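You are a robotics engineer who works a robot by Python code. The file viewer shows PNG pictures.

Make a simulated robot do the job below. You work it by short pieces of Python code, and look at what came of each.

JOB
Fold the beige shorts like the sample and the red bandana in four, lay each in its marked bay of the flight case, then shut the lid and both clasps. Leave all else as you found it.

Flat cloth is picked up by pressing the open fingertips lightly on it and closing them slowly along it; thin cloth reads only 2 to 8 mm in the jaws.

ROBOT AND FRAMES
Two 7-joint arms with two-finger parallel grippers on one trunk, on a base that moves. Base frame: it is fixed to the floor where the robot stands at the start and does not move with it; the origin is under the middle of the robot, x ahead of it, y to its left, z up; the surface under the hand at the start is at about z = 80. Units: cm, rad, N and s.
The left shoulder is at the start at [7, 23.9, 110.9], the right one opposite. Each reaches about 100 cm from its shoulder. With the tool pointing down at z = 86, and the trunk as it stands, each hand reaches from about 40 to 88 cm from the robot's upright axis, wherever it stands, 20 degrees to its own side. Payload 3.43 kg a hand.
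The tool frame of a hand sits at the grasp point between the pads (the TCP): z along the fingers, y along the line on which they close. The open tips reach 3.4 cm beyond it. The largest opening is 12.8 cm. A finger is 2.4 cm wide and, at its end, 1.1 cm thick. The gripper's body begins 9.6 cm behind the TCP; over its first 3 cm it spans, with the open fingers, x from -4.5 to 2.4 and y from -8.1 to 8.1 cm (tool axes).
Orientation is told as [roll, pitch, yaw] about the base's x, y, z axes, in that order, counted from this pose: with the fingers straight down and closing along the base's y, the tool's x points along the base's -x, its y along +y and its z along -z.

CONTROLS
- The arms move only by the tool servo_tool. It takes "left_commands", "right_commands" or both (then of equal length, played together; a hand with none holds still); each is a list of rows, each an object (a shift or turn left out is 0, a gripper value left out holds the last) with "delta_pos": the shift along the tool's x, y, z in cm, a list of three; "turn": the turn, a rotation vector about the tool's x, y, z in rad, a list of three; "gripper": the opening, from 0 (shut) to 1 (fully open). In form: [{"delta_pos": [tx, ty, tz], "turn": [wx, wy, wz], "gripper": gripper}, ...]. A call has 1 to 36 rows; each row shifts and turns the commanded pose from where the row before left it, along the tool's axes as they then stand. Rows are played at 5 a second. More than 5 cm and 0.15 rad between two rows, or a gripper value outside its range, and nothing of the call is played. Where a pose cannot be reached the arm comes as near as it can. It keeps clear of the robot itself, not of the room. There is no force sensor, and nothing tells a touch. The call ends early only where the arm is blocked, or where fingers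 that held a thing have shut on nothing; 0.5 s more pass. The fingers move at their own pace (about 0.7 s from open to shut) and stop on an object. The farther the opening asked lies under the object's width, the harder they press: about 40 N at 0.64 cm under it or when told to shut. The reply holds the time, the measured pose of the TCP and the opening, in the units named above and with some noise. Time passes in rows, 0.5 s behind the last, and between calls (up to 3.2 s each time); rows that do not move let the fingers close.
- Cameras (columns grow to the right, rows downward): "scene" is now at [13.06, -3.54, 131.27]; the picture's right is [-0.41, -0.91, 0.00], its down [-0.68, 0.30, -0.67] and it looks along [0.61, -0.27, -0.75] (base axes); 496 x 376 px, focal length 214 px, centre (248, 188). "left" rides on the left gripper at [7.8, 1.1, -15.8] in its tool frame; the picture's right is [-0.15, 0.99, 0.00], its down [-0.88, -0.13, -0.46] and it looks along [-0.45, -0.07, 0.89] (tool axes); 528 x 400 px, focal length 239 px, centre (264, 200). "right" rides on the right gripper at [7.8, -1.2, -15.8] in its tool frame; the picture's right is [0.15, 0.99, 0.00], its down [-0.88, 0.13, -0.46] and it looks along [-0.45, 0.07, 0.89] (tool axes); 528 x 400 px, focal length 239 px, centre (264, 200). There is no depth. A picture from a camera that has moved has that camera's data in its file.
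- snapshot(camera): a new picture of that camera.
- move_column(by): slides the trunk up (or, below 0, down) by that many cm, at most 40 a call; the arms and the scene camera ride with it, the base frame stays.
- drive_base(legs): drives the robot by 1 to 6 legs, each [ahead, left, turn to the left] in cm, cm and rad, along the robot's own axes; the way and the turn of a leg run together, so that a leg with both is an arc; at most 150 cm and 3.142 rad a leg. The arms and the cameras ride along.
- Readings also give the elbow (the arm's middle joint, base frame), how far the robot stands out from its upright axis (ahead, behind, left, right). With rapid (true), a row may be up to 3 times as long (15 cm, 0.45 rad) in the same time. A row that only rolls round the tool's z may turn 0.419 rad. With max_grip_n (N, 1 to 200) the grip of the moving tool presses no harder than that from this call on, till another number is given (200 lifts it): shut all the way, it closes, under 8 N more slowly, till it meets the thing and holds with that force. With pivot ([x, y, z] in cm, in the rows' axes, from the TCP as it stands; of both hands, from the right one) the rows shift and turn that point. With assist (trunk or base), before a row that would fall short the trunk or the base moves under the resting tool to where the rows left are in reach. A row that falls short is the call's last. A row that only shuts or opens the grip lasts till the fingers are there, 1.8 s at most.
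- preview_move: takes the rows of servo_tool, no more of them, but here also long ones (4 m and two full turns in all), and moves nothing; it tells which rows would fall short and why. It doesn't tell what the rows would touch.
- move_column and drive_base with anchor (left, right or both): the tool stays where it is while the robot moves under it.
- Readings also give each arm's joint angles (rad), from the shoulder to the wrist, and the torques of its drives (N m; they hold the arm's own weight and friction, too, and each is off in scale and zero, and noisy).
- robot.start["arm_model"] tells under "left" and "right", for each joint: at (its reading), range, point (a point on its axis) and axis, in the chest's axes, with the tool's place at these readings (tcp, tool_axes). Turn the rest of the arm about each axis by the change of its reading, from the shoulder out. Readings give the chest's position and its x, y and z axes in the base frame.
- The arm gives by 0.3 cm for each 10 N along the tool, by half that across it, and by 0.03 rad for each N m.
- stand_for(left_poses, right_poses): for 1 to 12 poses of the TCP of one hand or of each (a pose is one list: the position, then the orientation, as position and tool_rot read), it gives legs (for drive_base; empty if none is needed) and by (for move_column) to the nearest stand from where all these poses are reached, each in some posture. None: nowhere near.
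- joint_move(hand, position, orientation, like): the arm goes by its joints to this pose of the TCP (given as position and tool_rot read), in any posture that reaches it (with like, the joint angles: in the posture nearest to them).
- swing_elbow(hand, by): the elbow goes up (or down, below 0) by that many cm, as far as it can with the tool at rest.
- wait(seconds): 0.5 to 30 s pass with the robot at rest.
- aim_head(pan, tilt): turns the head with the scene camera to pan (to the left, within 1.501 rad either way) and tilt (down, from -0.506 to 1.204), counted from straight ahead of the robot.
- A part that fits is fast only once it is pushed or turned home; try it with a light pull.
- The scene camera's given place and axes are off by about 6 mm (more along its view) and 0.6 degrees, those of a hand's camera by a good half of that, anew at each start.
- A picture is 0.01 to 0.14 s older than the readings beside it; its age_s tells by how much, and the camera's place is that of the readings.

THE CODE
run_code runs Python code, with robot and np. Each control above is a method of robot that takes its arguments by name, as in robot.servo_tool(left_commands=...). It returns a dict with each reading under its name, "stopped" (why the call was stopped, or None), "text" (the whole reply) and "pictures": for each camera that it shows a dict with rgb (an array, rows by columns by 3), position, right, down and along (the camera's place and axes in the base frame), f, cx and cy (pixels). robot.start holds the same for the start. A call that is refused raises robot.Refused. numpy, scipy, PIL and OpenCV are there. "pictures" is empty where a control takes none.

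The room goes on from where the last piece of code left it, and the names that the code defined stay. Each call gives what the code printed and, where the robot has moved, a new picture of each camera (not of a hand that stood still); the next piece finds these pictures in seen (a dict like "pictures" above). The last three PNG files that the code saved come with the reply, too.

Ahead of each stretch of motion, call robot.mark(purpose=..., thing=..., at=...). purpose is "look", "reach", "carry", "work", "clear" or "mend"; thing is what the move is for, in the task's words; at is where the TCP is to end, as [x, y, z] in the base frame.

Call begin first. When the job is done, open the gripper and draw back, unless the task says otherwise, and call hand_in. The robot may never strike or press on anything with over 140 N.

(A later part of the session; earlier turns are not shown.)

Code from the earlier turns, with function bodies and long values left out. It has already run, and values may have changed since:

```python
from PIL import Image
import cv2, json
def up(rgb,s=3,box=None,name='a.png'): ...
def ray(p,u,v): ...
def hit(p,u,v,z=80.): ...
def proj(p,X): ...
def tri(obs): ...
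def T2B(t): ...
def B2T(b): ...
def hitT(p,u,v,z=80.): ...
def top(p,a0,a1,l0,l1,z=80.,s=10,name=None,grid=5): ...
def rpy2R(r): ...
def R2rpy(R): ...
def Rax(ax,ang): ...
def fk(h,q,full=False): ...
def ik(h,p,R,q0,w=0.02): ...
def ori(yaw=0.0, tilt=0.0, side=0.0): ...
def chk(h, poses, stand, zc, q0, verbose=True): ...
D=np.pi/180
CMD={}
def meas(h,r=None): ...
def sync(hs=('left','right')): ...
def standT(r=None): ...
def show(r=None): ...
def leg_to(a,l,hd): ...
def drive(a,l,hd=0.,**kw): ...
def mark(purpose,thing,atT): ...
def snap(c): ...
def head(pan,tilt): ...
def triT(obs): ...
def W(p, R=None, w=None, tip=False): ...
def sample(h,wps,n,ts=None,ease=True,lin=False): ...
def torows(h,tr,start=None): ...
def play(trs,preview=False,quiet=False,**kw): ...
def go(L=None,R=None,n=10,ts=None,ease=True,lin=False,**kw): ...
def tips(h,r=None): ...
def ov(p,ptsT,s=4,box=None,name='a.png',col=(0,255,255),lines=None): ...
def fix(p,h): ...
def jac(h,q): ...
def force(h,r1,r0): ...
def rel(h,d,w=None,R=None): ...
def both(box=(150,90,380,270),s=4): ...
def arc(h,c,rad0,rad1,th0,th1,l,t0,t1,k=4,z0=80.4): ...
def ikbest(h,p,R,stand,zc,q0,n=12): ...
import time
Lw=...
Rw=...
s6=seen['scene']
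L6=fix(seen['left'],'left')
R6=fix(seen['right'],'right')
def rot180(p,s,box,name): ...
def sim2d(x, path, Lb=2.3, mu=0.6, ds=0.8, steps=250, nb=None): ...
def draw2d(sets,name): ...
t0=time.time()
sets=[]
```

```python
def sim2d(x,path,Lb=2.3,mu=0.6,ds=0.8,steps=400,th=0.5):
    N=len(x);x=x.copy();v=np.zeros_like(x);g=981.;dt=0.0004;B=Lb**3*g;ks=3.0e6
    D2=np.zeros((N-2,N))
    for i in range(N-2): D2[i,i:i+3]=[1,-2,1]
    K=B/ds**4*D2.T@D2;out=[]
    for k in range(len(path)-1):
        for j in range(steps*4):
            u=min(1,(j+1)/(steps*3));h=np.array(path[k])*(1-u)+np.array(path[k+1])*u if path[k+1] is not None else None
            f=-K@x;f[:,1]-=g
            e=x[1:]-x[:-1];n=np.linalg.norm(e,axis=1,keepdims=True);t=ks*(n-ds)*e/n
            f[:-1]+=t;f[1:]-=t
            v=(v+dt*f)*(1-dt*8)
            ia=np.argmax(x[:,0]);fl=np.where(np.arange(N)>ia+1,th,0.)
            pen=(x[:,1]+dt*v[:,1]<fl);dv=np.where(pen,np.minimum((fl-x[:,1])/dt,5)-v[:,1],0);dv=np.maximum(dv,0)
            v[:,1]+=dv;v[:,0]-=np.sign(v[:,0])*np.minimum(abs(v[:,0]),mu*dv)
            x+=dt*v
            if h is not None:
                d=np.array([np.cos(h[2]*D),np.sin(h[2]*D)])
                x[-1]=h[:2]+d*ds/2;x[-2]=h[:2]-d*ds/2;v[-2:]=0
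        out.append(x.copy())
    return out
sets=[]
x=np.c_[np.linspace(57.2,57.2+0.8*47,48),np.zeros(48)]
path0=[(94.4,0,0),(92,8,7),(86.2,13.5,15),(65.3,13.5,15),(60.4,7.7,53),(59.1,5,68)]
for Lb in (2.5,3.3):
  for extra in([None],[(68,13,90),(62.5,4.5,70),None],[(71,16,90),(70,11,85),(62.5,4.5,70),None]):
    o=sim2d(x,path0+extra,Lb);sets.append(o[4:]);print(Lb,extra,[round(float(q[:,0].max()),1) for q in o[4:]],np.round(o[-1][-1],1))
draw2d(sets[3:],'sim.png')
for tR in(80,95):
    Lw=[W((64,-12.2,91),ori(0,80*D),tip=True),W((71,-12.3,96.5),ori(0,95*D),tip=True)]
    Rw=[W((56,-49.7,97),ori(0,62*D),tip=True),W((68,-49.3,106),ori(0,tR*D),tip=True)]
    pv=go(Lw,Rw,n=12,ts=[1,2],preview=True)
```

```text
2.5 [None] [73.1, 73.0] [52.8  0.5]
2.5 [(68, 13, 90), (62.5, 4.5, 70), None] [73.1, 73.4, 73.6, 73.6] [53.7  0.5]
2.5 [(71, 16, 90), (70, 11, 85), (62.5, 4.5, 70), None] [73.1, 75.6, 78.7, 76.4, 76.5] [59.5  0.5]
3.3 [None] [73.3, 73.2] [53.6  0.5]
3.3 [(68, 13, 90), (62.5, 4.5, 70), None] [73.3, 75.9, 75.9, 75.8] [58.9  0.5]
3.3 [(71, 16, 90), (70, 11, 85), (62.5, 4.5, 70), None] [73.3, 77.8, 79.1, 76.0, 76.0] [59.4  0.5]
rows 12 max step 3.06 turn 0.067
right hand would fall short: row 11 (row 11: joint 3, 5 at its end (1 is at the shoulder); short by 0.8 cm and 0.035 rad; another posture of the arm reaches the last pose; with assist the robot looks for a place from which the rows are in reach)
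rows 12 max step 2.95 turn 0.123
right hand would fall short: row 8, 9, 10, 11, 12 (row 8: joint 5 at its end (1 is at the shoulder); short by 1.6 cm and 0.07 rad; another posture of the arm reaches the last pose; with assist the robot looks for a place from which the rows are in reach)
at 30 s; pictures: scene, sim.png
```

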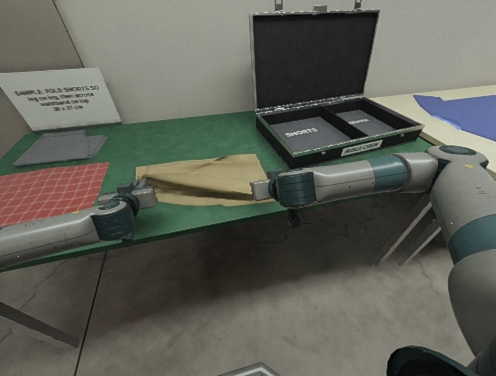

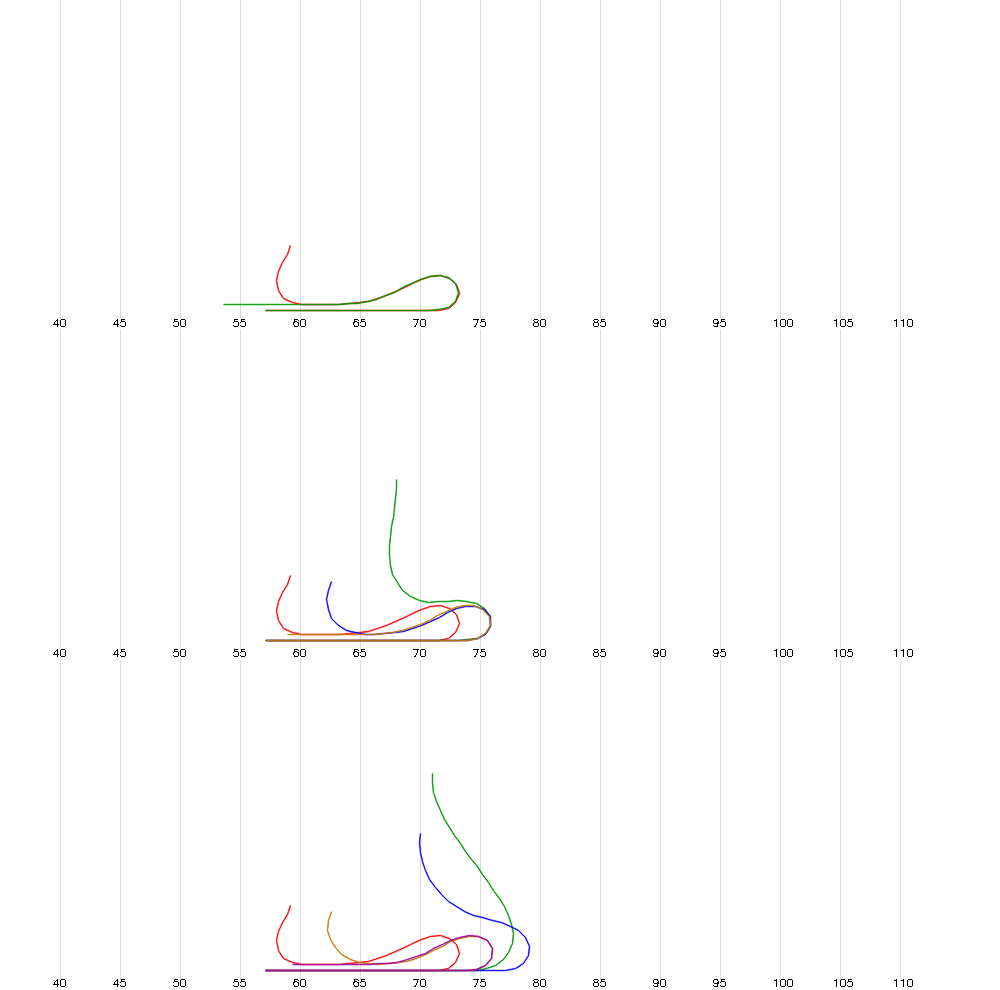

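```python
Lw=[W((64.5,-12.2,91),ori(0,82*D),tip=True),W((71,-12.2,96.3),ori(0,100*D),tip=True)]
Rw=[W((57,-49.8,96.5),ori(0,60*D),tip=True),W((68,-49.5,106),ori(0,72*D),tip=True)]
pv=go(Lw,Rw,n=11,ts=[1,2],preview=True)
if 'every row' in pv['text']:
    mark('mend','beige shorts',Lw[-1][0])
    r=go(Lw,Rw,n=11,ts=[1,2])
    up(snap('scene')['rgb'],6,(100,70,320,230),name='s0.png')
    rot180(snap('right'),3,(130,0,528,290),'s1.png');rot180(snap('left'),3,(0,0,400,290),'s2.png')
```

```text
rows 11 max step 3.25 turn 0.073
every row is in reach
rows 11 max step 3.25 turn 0.073
t 32.9 stopped None stand [-1.4906e+01 -3.0981e+01 -1.0000e-03] chest z 110.82
  left [ 67.58 -12.23  95.77] tip [ 70.93 -12.24  96.36] w 0.99   meas-cmd [-0.07 -0.03  0.06] rot [ 0.003 -0.    -0.003]
     q [1.236, 0.637, -1.592, 1.712, -0.583, -1.154, 1.848] tau [28.96, 2.39, 10.03, 0.45, -1.01, -0.43, 0.14] elb [26. 16. 99.]
  right [ 64.71 -49.48 107.12] tip [ 67.95 -49.47 106.06] w 0.87   meas-cmd [-0.05  0.02  0.07] rot [-0.     0.002  0.002]
     q [1.553, 0.693, -1.44, 1.908, -2.747, 1.272, -1.801] tau [26.71, 1.07, 11.3, 1.65, -1.04, -0.21, 0.0] elb [ 27. -80. 111.]
at 34 s; pictures: scene, right, left, s0.png, s1.png, s2.png
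```

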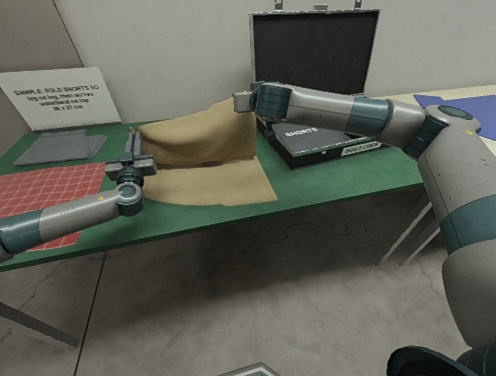

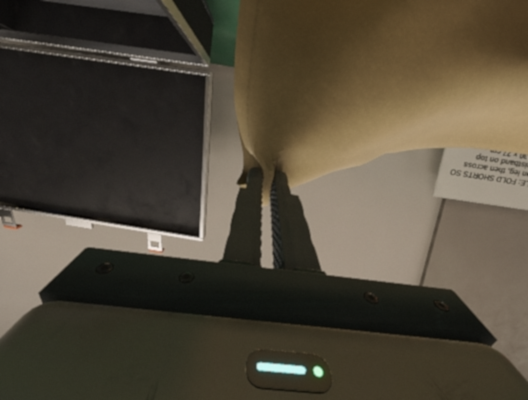

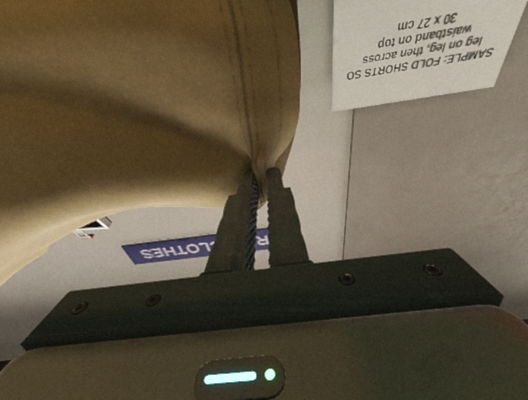

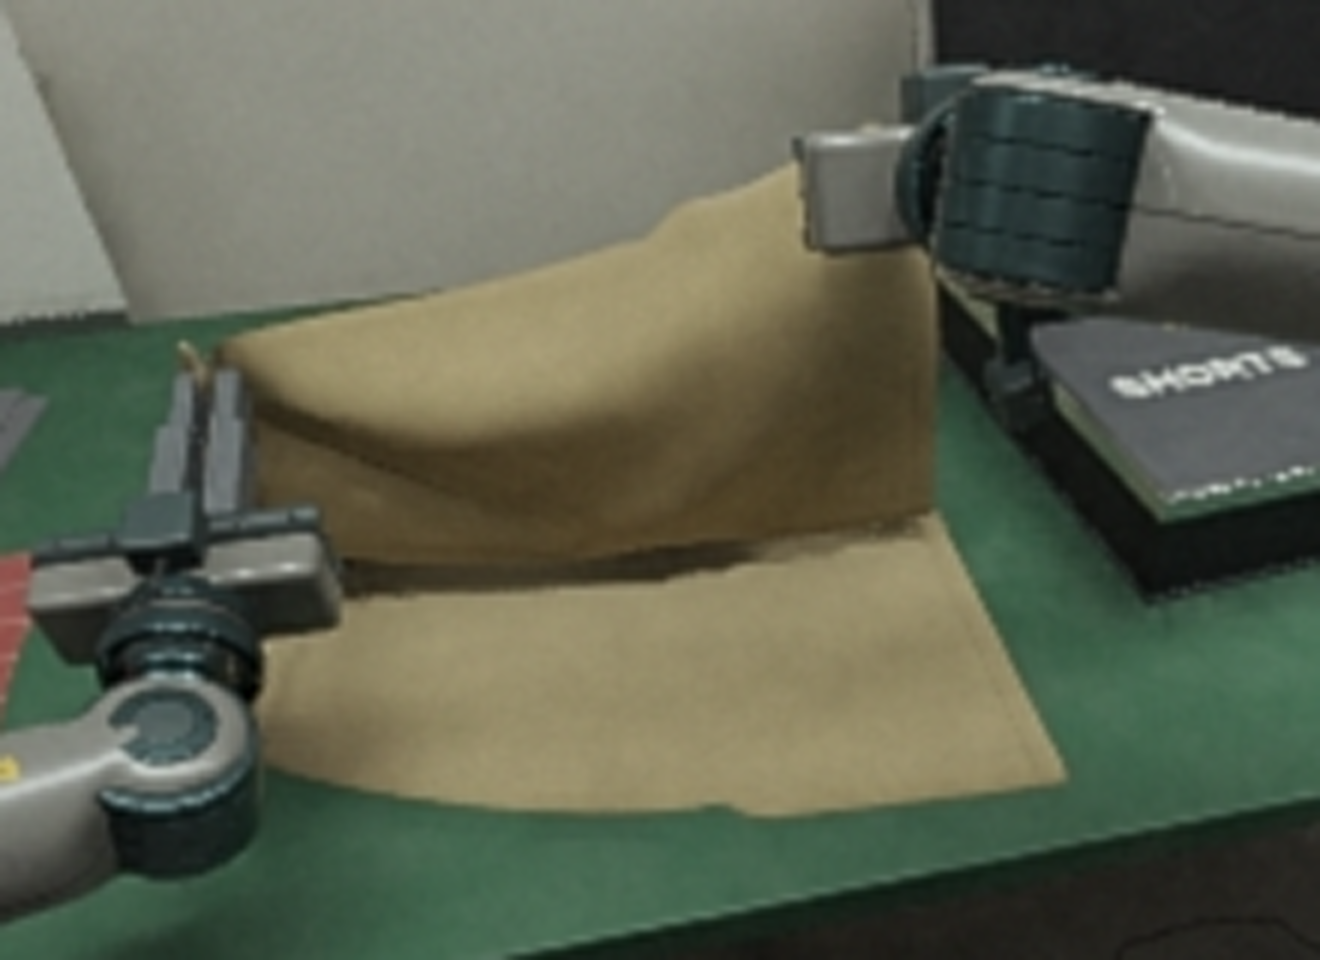

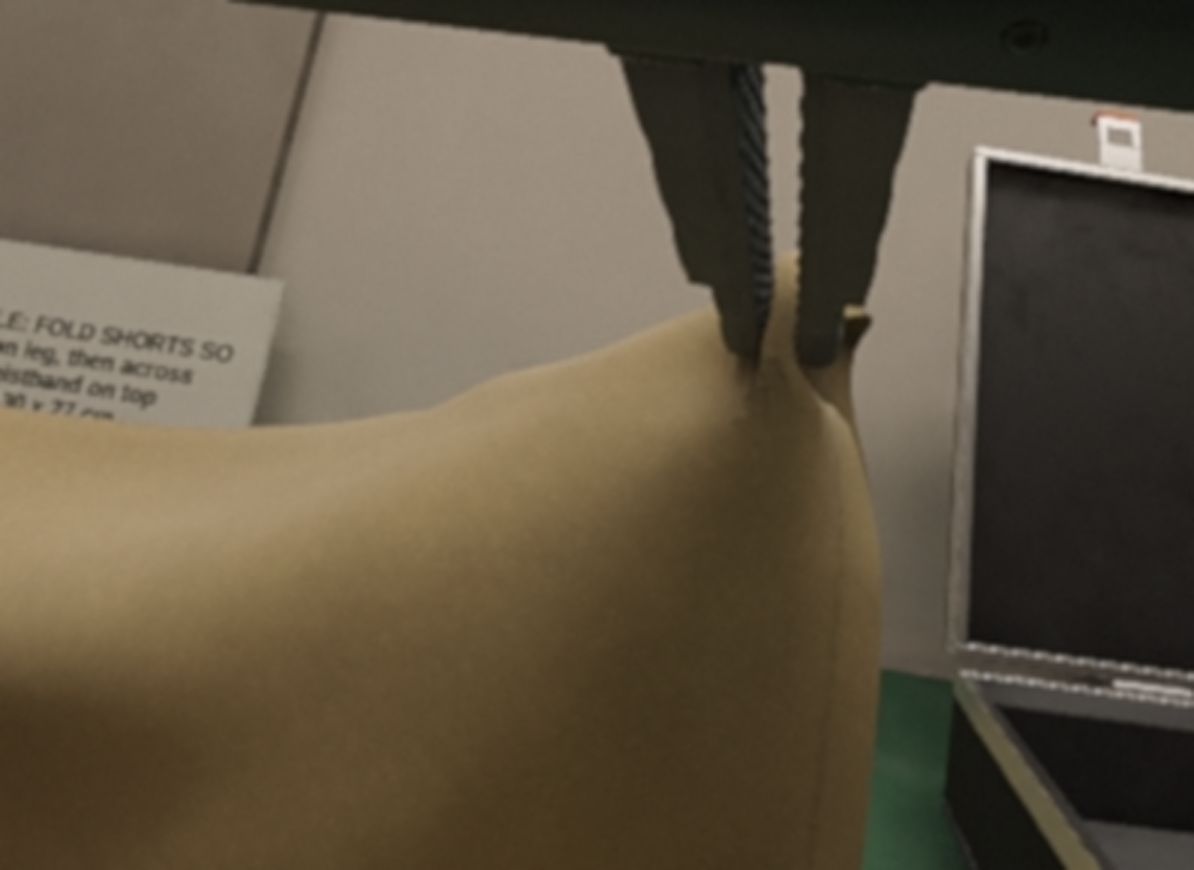

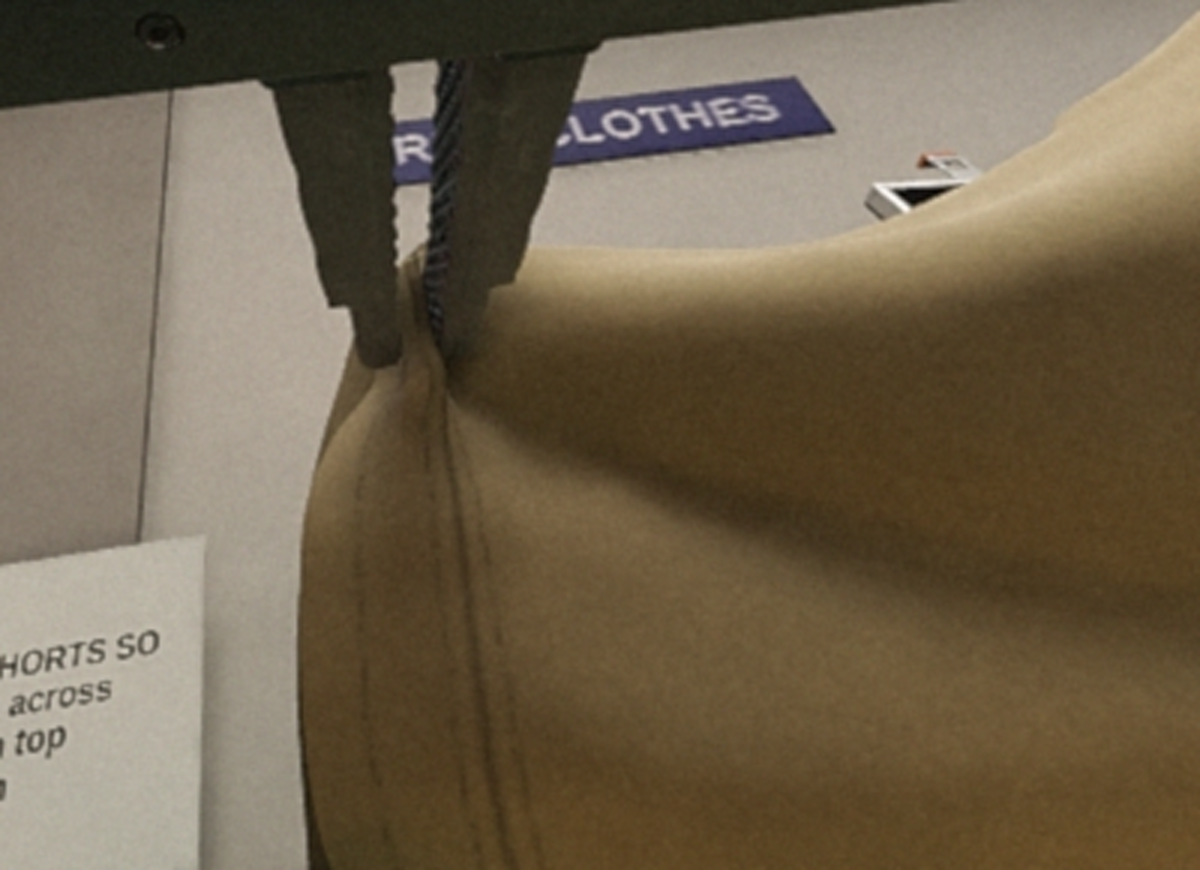

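```python
r0=r
r=go([rel('left',(1.0,1.2,0.3))],[rel('right',(1.5,-1.2,0.3))],n=4)
print(force('left',r,r0),force('right',r,r0))
up(snap('scene')['rgb'],6,(100,70,320,230),name='s0.png')
rot180(snap('right'),3,(130,0,528,290),'s1.png');rot180(snap('left'),3,(0,0,400,290),'s2.png')
```

```text
rows 4 max step 0.62 turn 0.000
t 36.1 stopped None stand [-1.4906e+01 -3.0981e+01 -1.0000e-03] chest z 110.82
  left [ 68.53 -11.12  96.08] tip [ 71.88 -11.13  96.67] w 0.99   meas-cmd [-0.12 -0.12  0.07] rot [ 0.002 -0.001 -0.004]
     q [1.241, 0.649, -1.583, 1.686, -0.585, -1.112, 1.862] tau [29.05, 4.81, 10.5, -1.07, -0.84, -0.93, 0.16] elb [26. 16. 99.]
  right [ 66.17 -50.62 107.38] tip [ 69.4  -50.6  106.33] w 0.87   meas-cmd [-0.1   0.08  0.03] rot [ 0.    -0.     0.006]
     q [1.557, 0.702, -1.436, 1.861, -2.735, 1.218, -1.827] tau [28.08, 2.96, 11.69, 0.56, -1.17, 0.12, -0.11] elb [ 27. -80. 111.]
[-1.2 -3.   0. ] [-0.4  2.5 -1.4]
at 37 s; pictures: scene, right, left, s0.png, s1.png, s2.png
```

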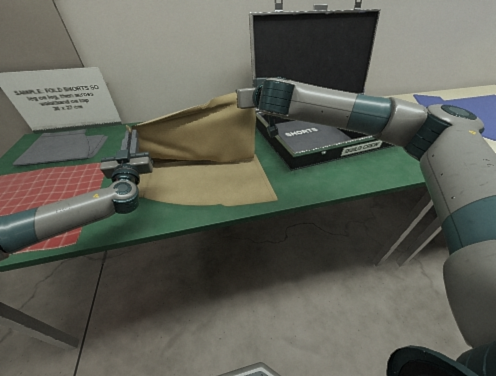

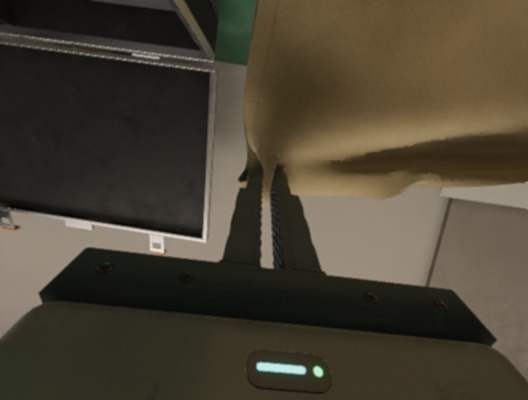

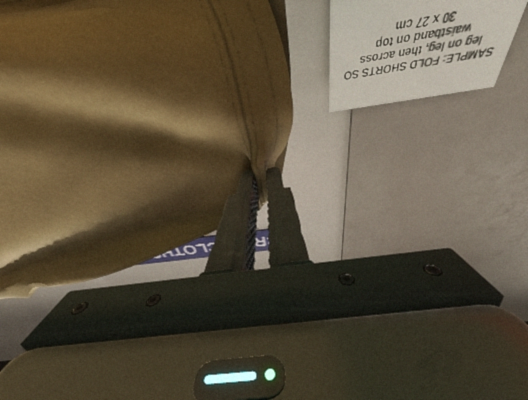

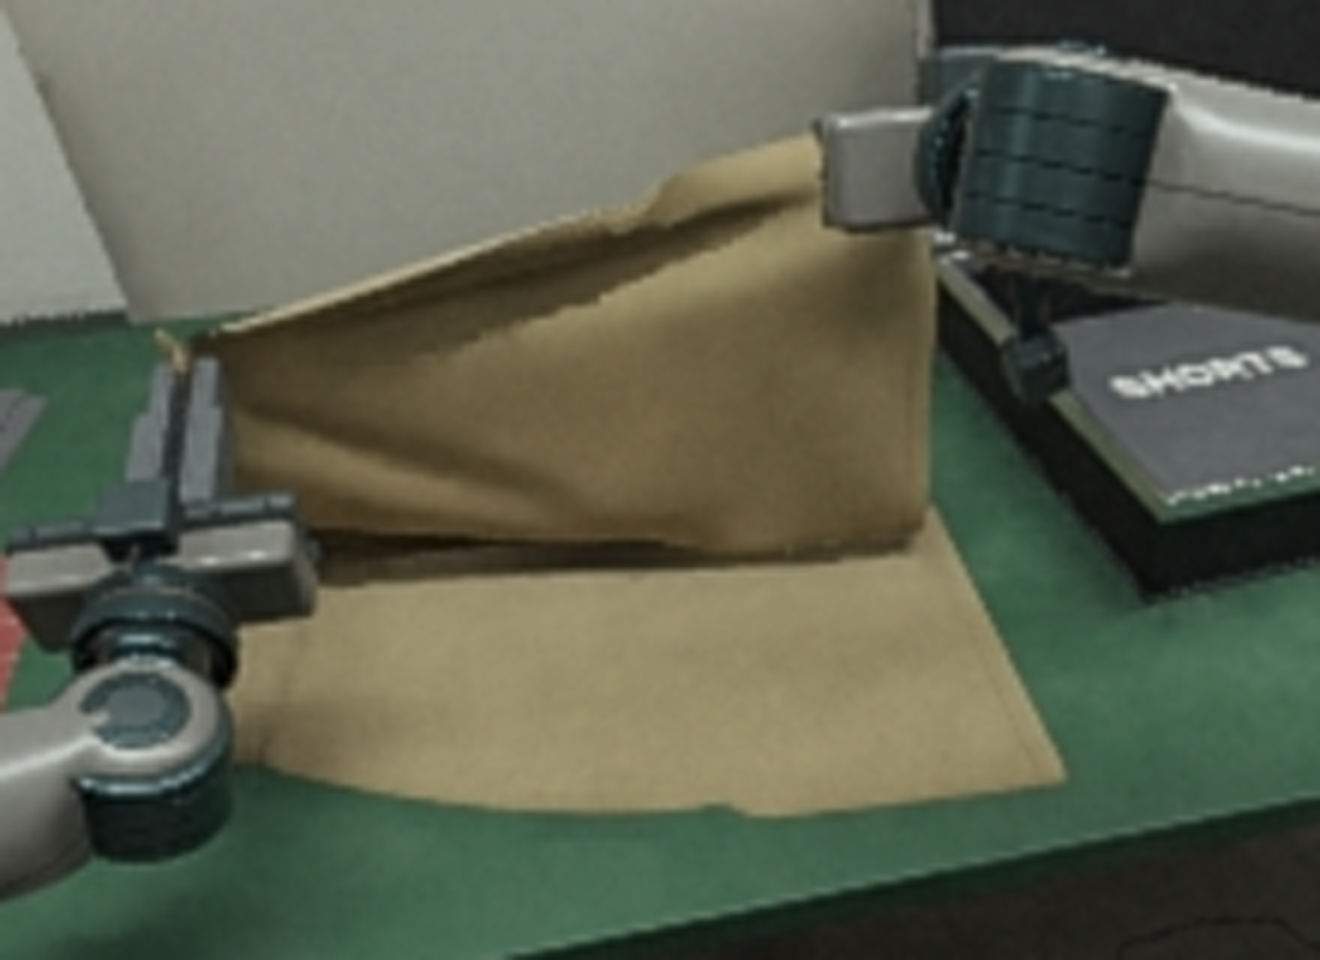

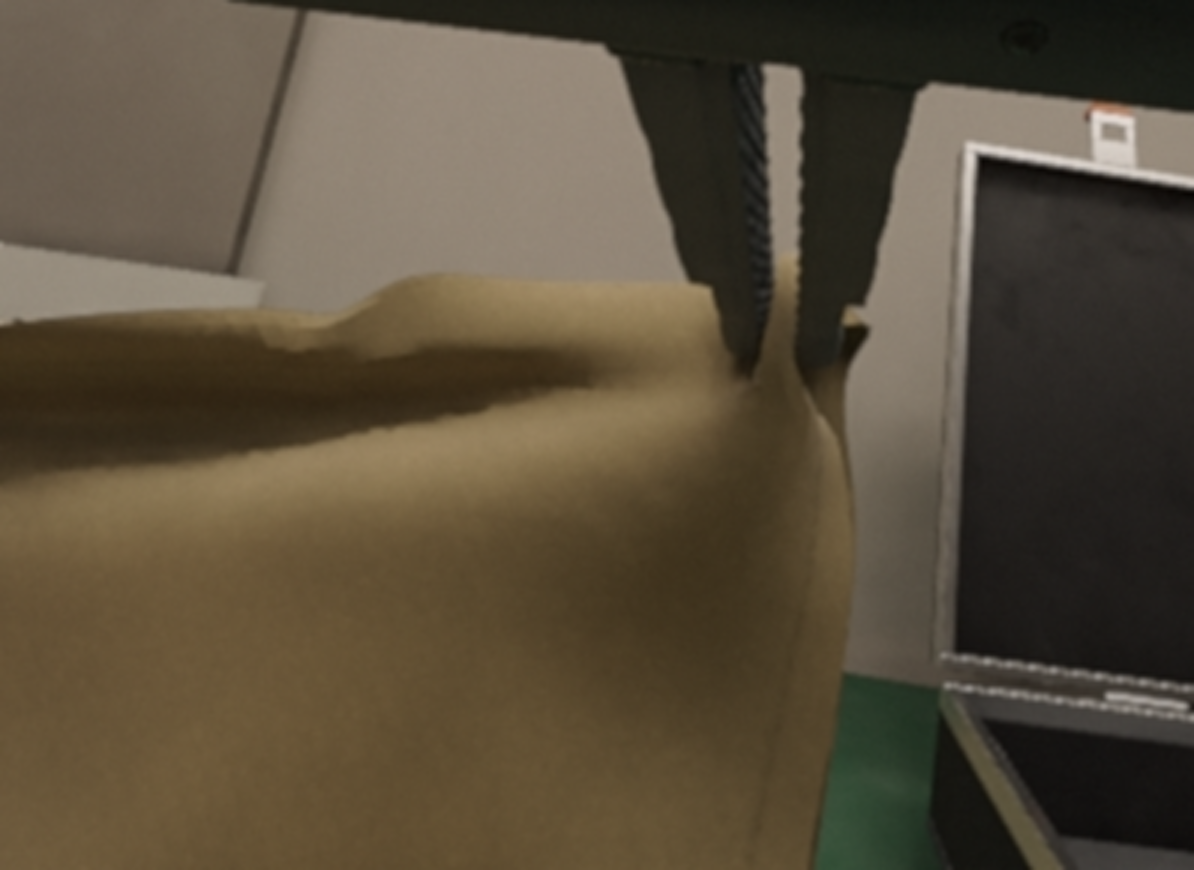

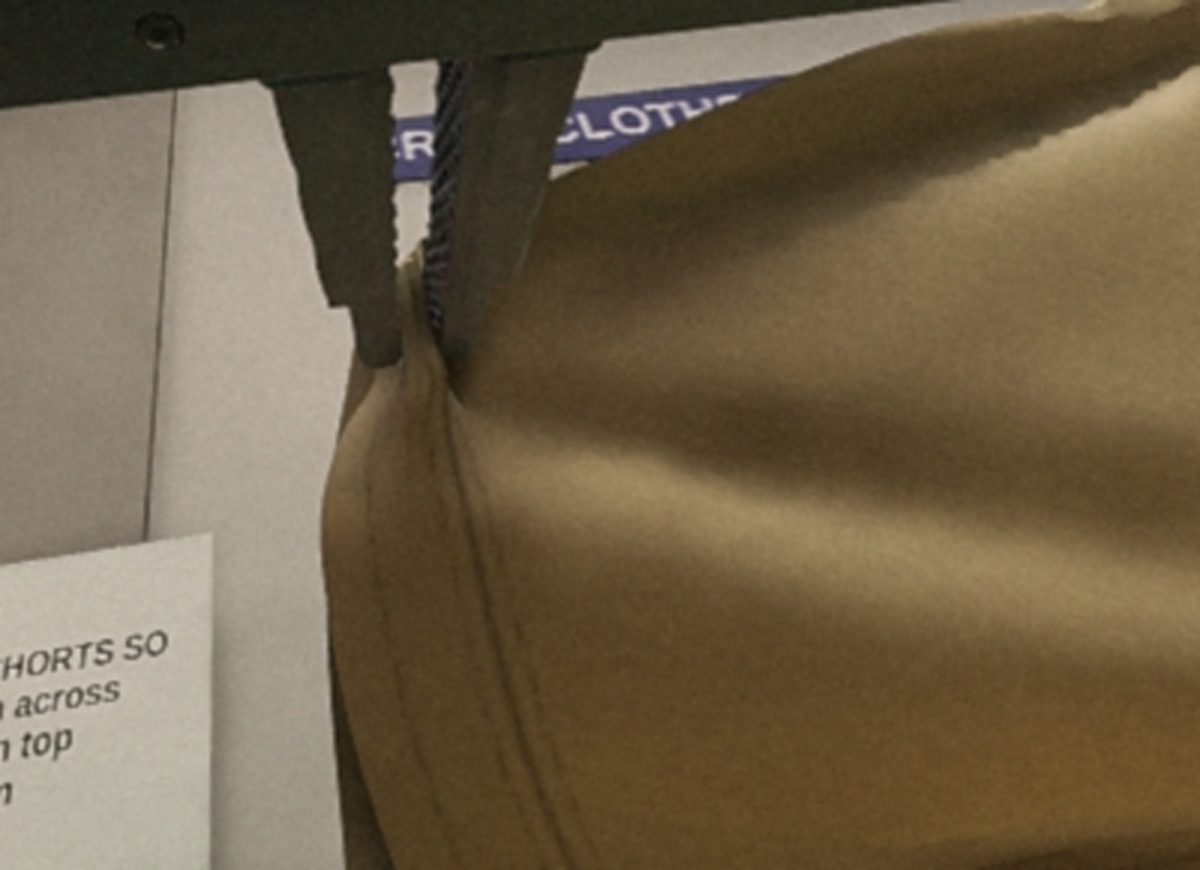

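```python
def keepdist(pl,pr,d,lc):
    dl=np.sqrt(d*d-(pl[0]-pr[0])**2-(pl[1]-pr[1])**2);return (pl[0],lc+dl/2,pl[1]),(pr[0],lc-dl/2,pr[1])
keys=[((72,94.5),(71.5,103.3),98,69),((67.5,90.3),(60.5,95),86,60),((62.5,85.5),(49.8,85.5),70,50)]
Lw=[];Rw=[]
for pl,pr,tl,tr in keys:
    a,b=keepdist(pl,pr,40.6,-30.85);Lw.append(W(a,ori(0,tl*D),tip=True));Rw.append(W(b,ori(0,tr*D),tip=True));print(np.round(a,1),np.round(b,1))
pv=go(Lw,Rw,n=15,ts=[0.6,1.8,3],preview=True)
if 'every row' in pv['text']:
    mark('work','beige shorts',Lw[-1][0])
    r=go(Lw,Rw,n=15,ts=[0.6,1.8,3])
    s7=snap('scene');up(s7['rgb'],6,(100,110,320,250),name='s0.png')
    rot180(snap('right'),4,(190,70,528,290),'s1.png');rot180(snap('left'),4,(0,80,340,290),'s2.png')
```

```text
[ 72.  -11.   94.5] [ 71.5 -50.7 103.3]
[ 67.5 -11.   90.3] [ 60.5 -50.7  95. ]
[ 62.5 -11.6  85.5] [ 49.8 -50.1  85.5]
rows 15 max step 3.48 turn 0.060
every row is in reach
rows 15 max step 3.48 turn 0.060
t 40.7 stopped None stand [-1.4906e+01 -3.0981e+01 -1.0000e-03] chest z 110.86
  left [ 59.08 -11.71  86.66] tip [ 62.27 -11.72  85.49] w 0.99   meas-cmd [-0.22 -0.14 -0.  ] rot [ 0.     0.002 -0.003]
     q [1.269, 0.737, -1.627, 1.998, 0.007, -1.257, 1.609] tau [27.26, 6.08, 10.03, -1.19, -1.02, -1.27, 0.13] elb [ 24.  19. 101.]
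  right [ 47.09 -50.03  87.73] tip [ 49.7  -50.01  85.55] w 0.9   meas-cmd [-0.11  0.11  0.04] rot [ 0.002 -0.003  0.004]
     q [1.346, 0.806, -1.555, 2.316, -2.665, 1.517, -1.609] tau [20.85, 5.74, 8.86, 2.81, -0.39, 1.07, -0.08] elb [ 23. -84. 104.]
at 41 s; pictures: scene, right, left, s0.png, s1.png, s2.png
```

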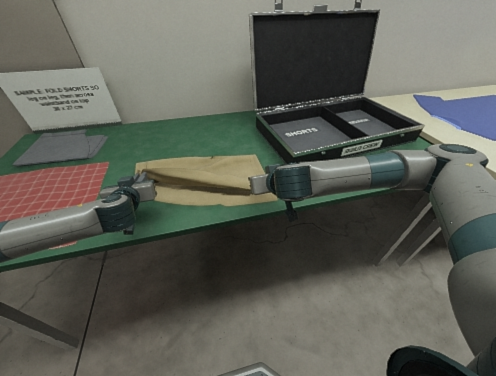

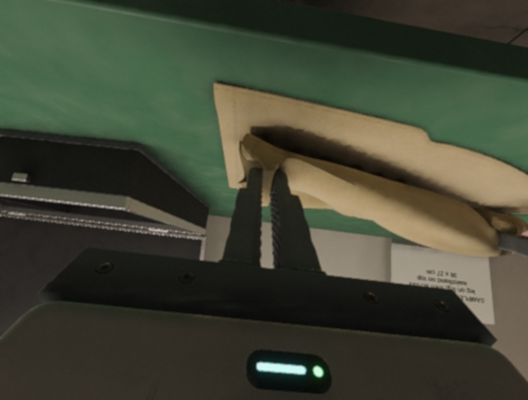

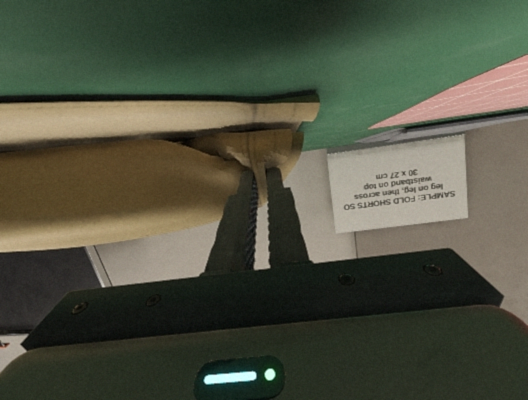

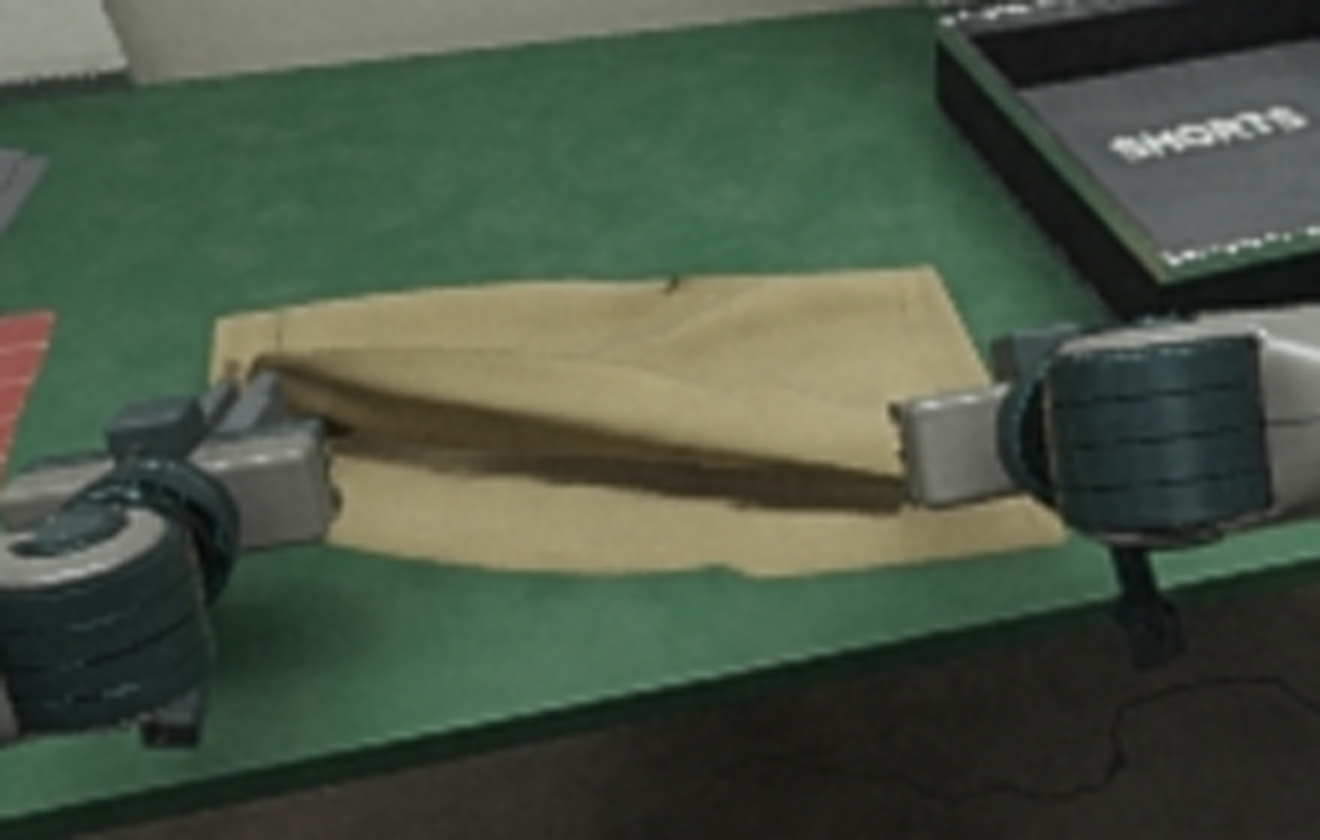

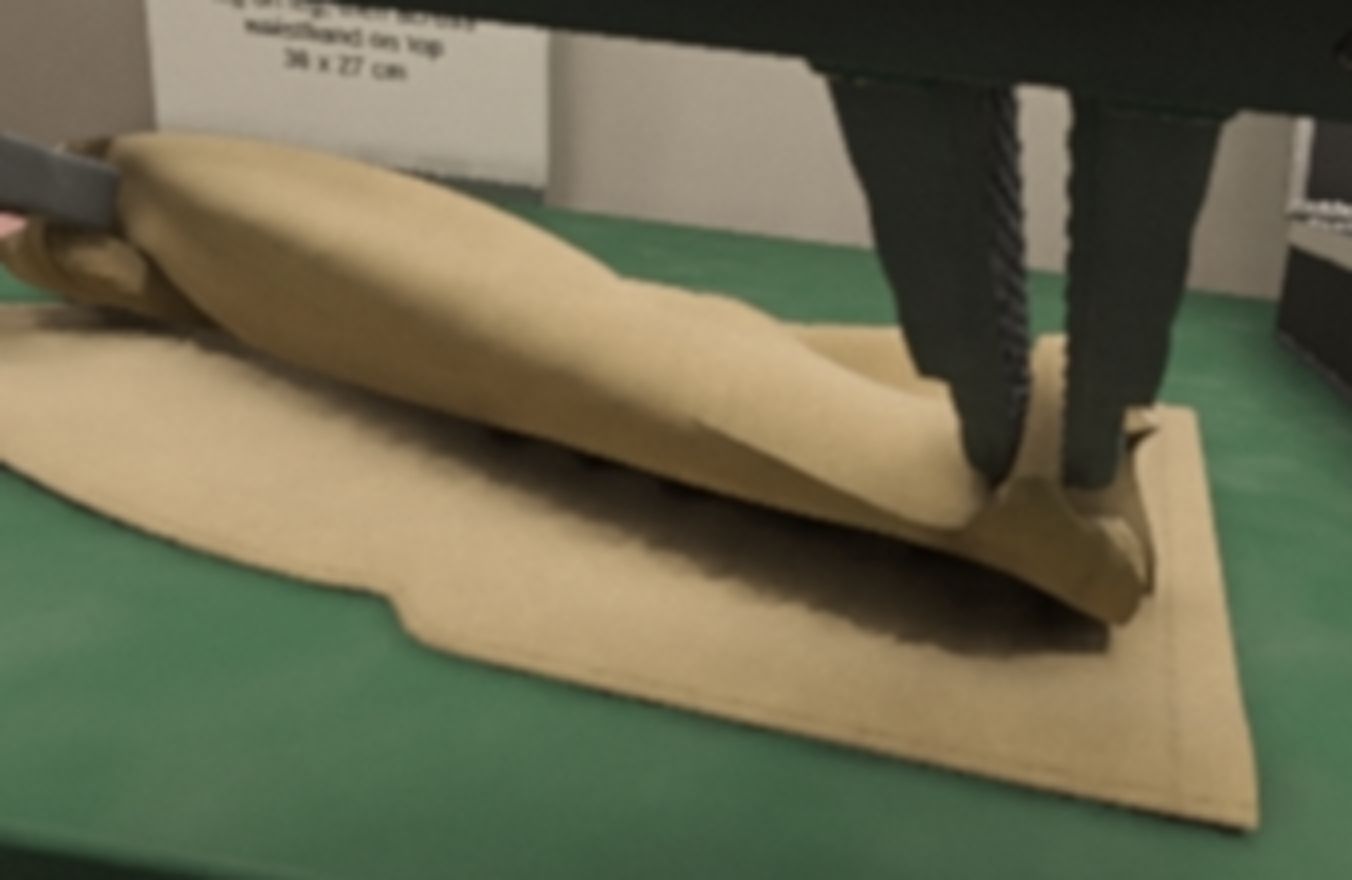

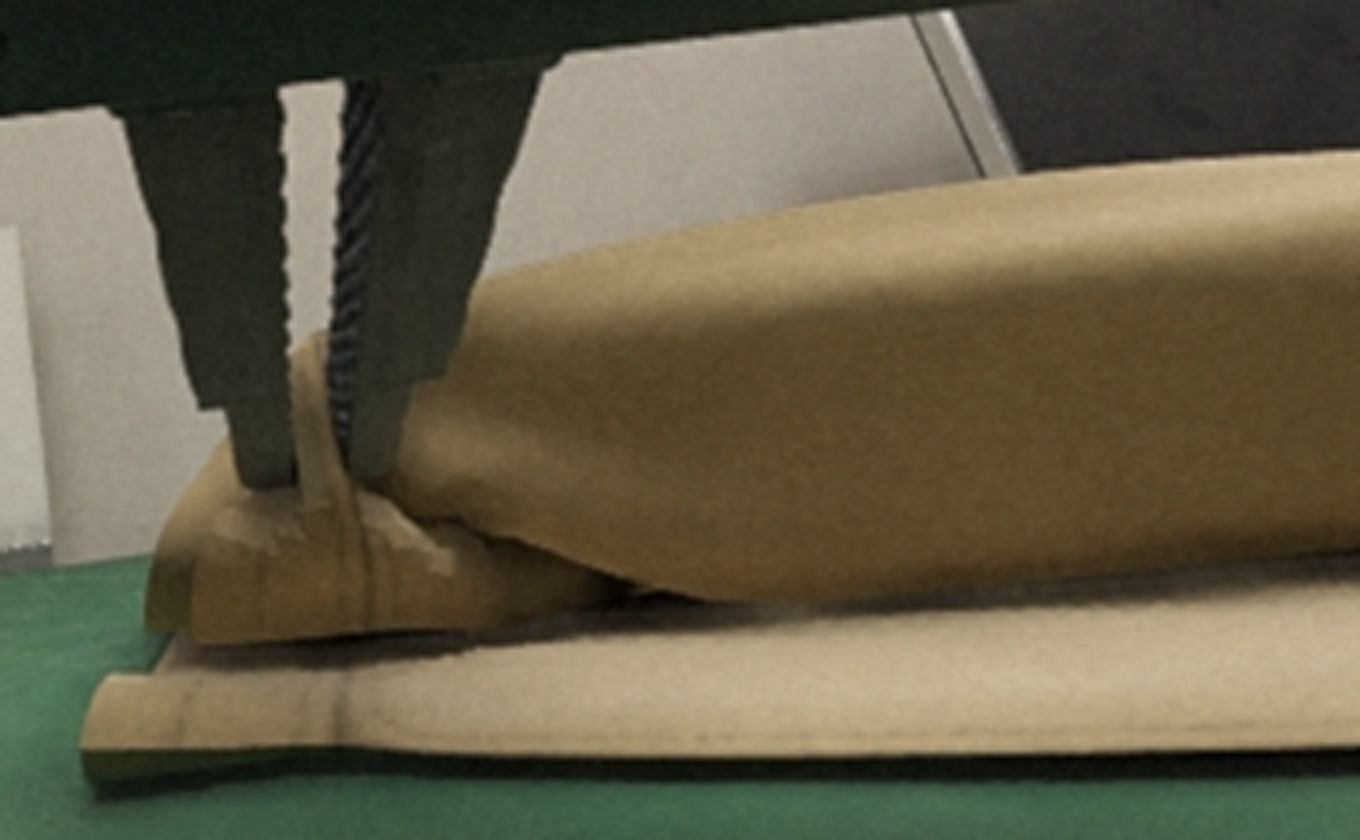

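```python
for n,(u,v,z) in dict(waist=(218,320,82),m1=(350,297,82),m2=(480,283,82),crotch=(672,276,82),leg=(800,271,81),hem=(934,266,80.8),botnear=(560,573,80.4),bothem=(1066,541,80.3)).items():
    print(n,hitT(s7,100+u/6,110+v/6,z))
R7=fix(seen['right'],'right')
print(hitT(R7,528-1195/4,290-410/4,80.6),hitT(R7,528-1256/4,290-829/4,80.3))
```

```text
waist [74.9 -7.9 82. ]
m1 [ 75.4 -16.1  82. ]
m2 [ 74.9 -24.5  82. ]
crotch [ 72.6 -37.   82. ]
leg [ 72.4 -45.8  81. ]
hem [ 71.  -55.   80.8]
botnear [ 48.6 -27.7  80.4]
bothem [ 44.2 -55.   80.3]
[ 70.8 -55.1  80.6] [ 44.9 -54.8  80.3]
at 41 s; pictures: none, as the robot has not moved
```

```python
pl,Rl=CMD['left'];pr,Rr=CMD['right']
Lw=[W(pl+(-2.5,0,0.3),Rl,4),W(pl+(-8,0.5,4),ori(0,60*D),5.5),W(pl+(-8,3,14),ori(0,35*D),7)]
Rw=[W(pr+(-2.2,0,0.5),Rr,4),W(pr+(-4.5,0,6),ori(0,40*D),5.5),W(pr+(-1,0,15),ori(0,20*D),7)]
pv=go(Lw,Rw,n=8,ts=[1.5,4,8],ease=False,preview=True)
if 'every row' in pv['text']:
    mark('clear','beige shorts',Lw[-1][0])
    r=go(Lw,Rw,n=8,ts=[1.5,4,8],ease=False)
    s7=snap('scene');up(s7['rgb'],6,(100,110,320,250),name='s0.png')
    rot180(snap('right'),4,(190,40,528,290),'s1.png');rot180(snap('left'),4,(0,40,340,290),'s2.png')
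```

```text
rows 8 max step 3.21 turn 0.109
every row is in reach
rows 8 max step 3.21 turn 0.109
t 43.7 stopped None stand [-1.4906e+01 -3.0981e+01 -1.0000e-03] chest z 110.74
  left [ 51.2   -8.54 100.71] tip [53.15 -8.54 97.93] w 6.99   meas-cmd [-0.1   0.03  0.05] rot [ 0.    -0.     0.002]
     q [1.689, 0.813, -1.452, 2.044, 1.157, -1.506, 1.223] tau [24.83, -0.7, 9.52, -2.23, -0.55, 0.28, 0.12] elb [ 23.  22. 115.]
  right [ 46.19 -50.06 102.6 ] tip [ 47.35 -50.05  99.41] w 6.99   meas-cmd [-0.01  0.07 -0.09] rot [ 0.004 -0.002  0.001]
     q [1.686, 0.716, -1.316, 1.984, -1.698, 1.726, -1.906] tau [24.28, -0.9, 10.05, -0.04, -0.34, -0.3, -0.08] elb [ 26. -81. 116.]
at 44 s; pictures: scene, right, left, s0.png, s1.png, s2.png
```

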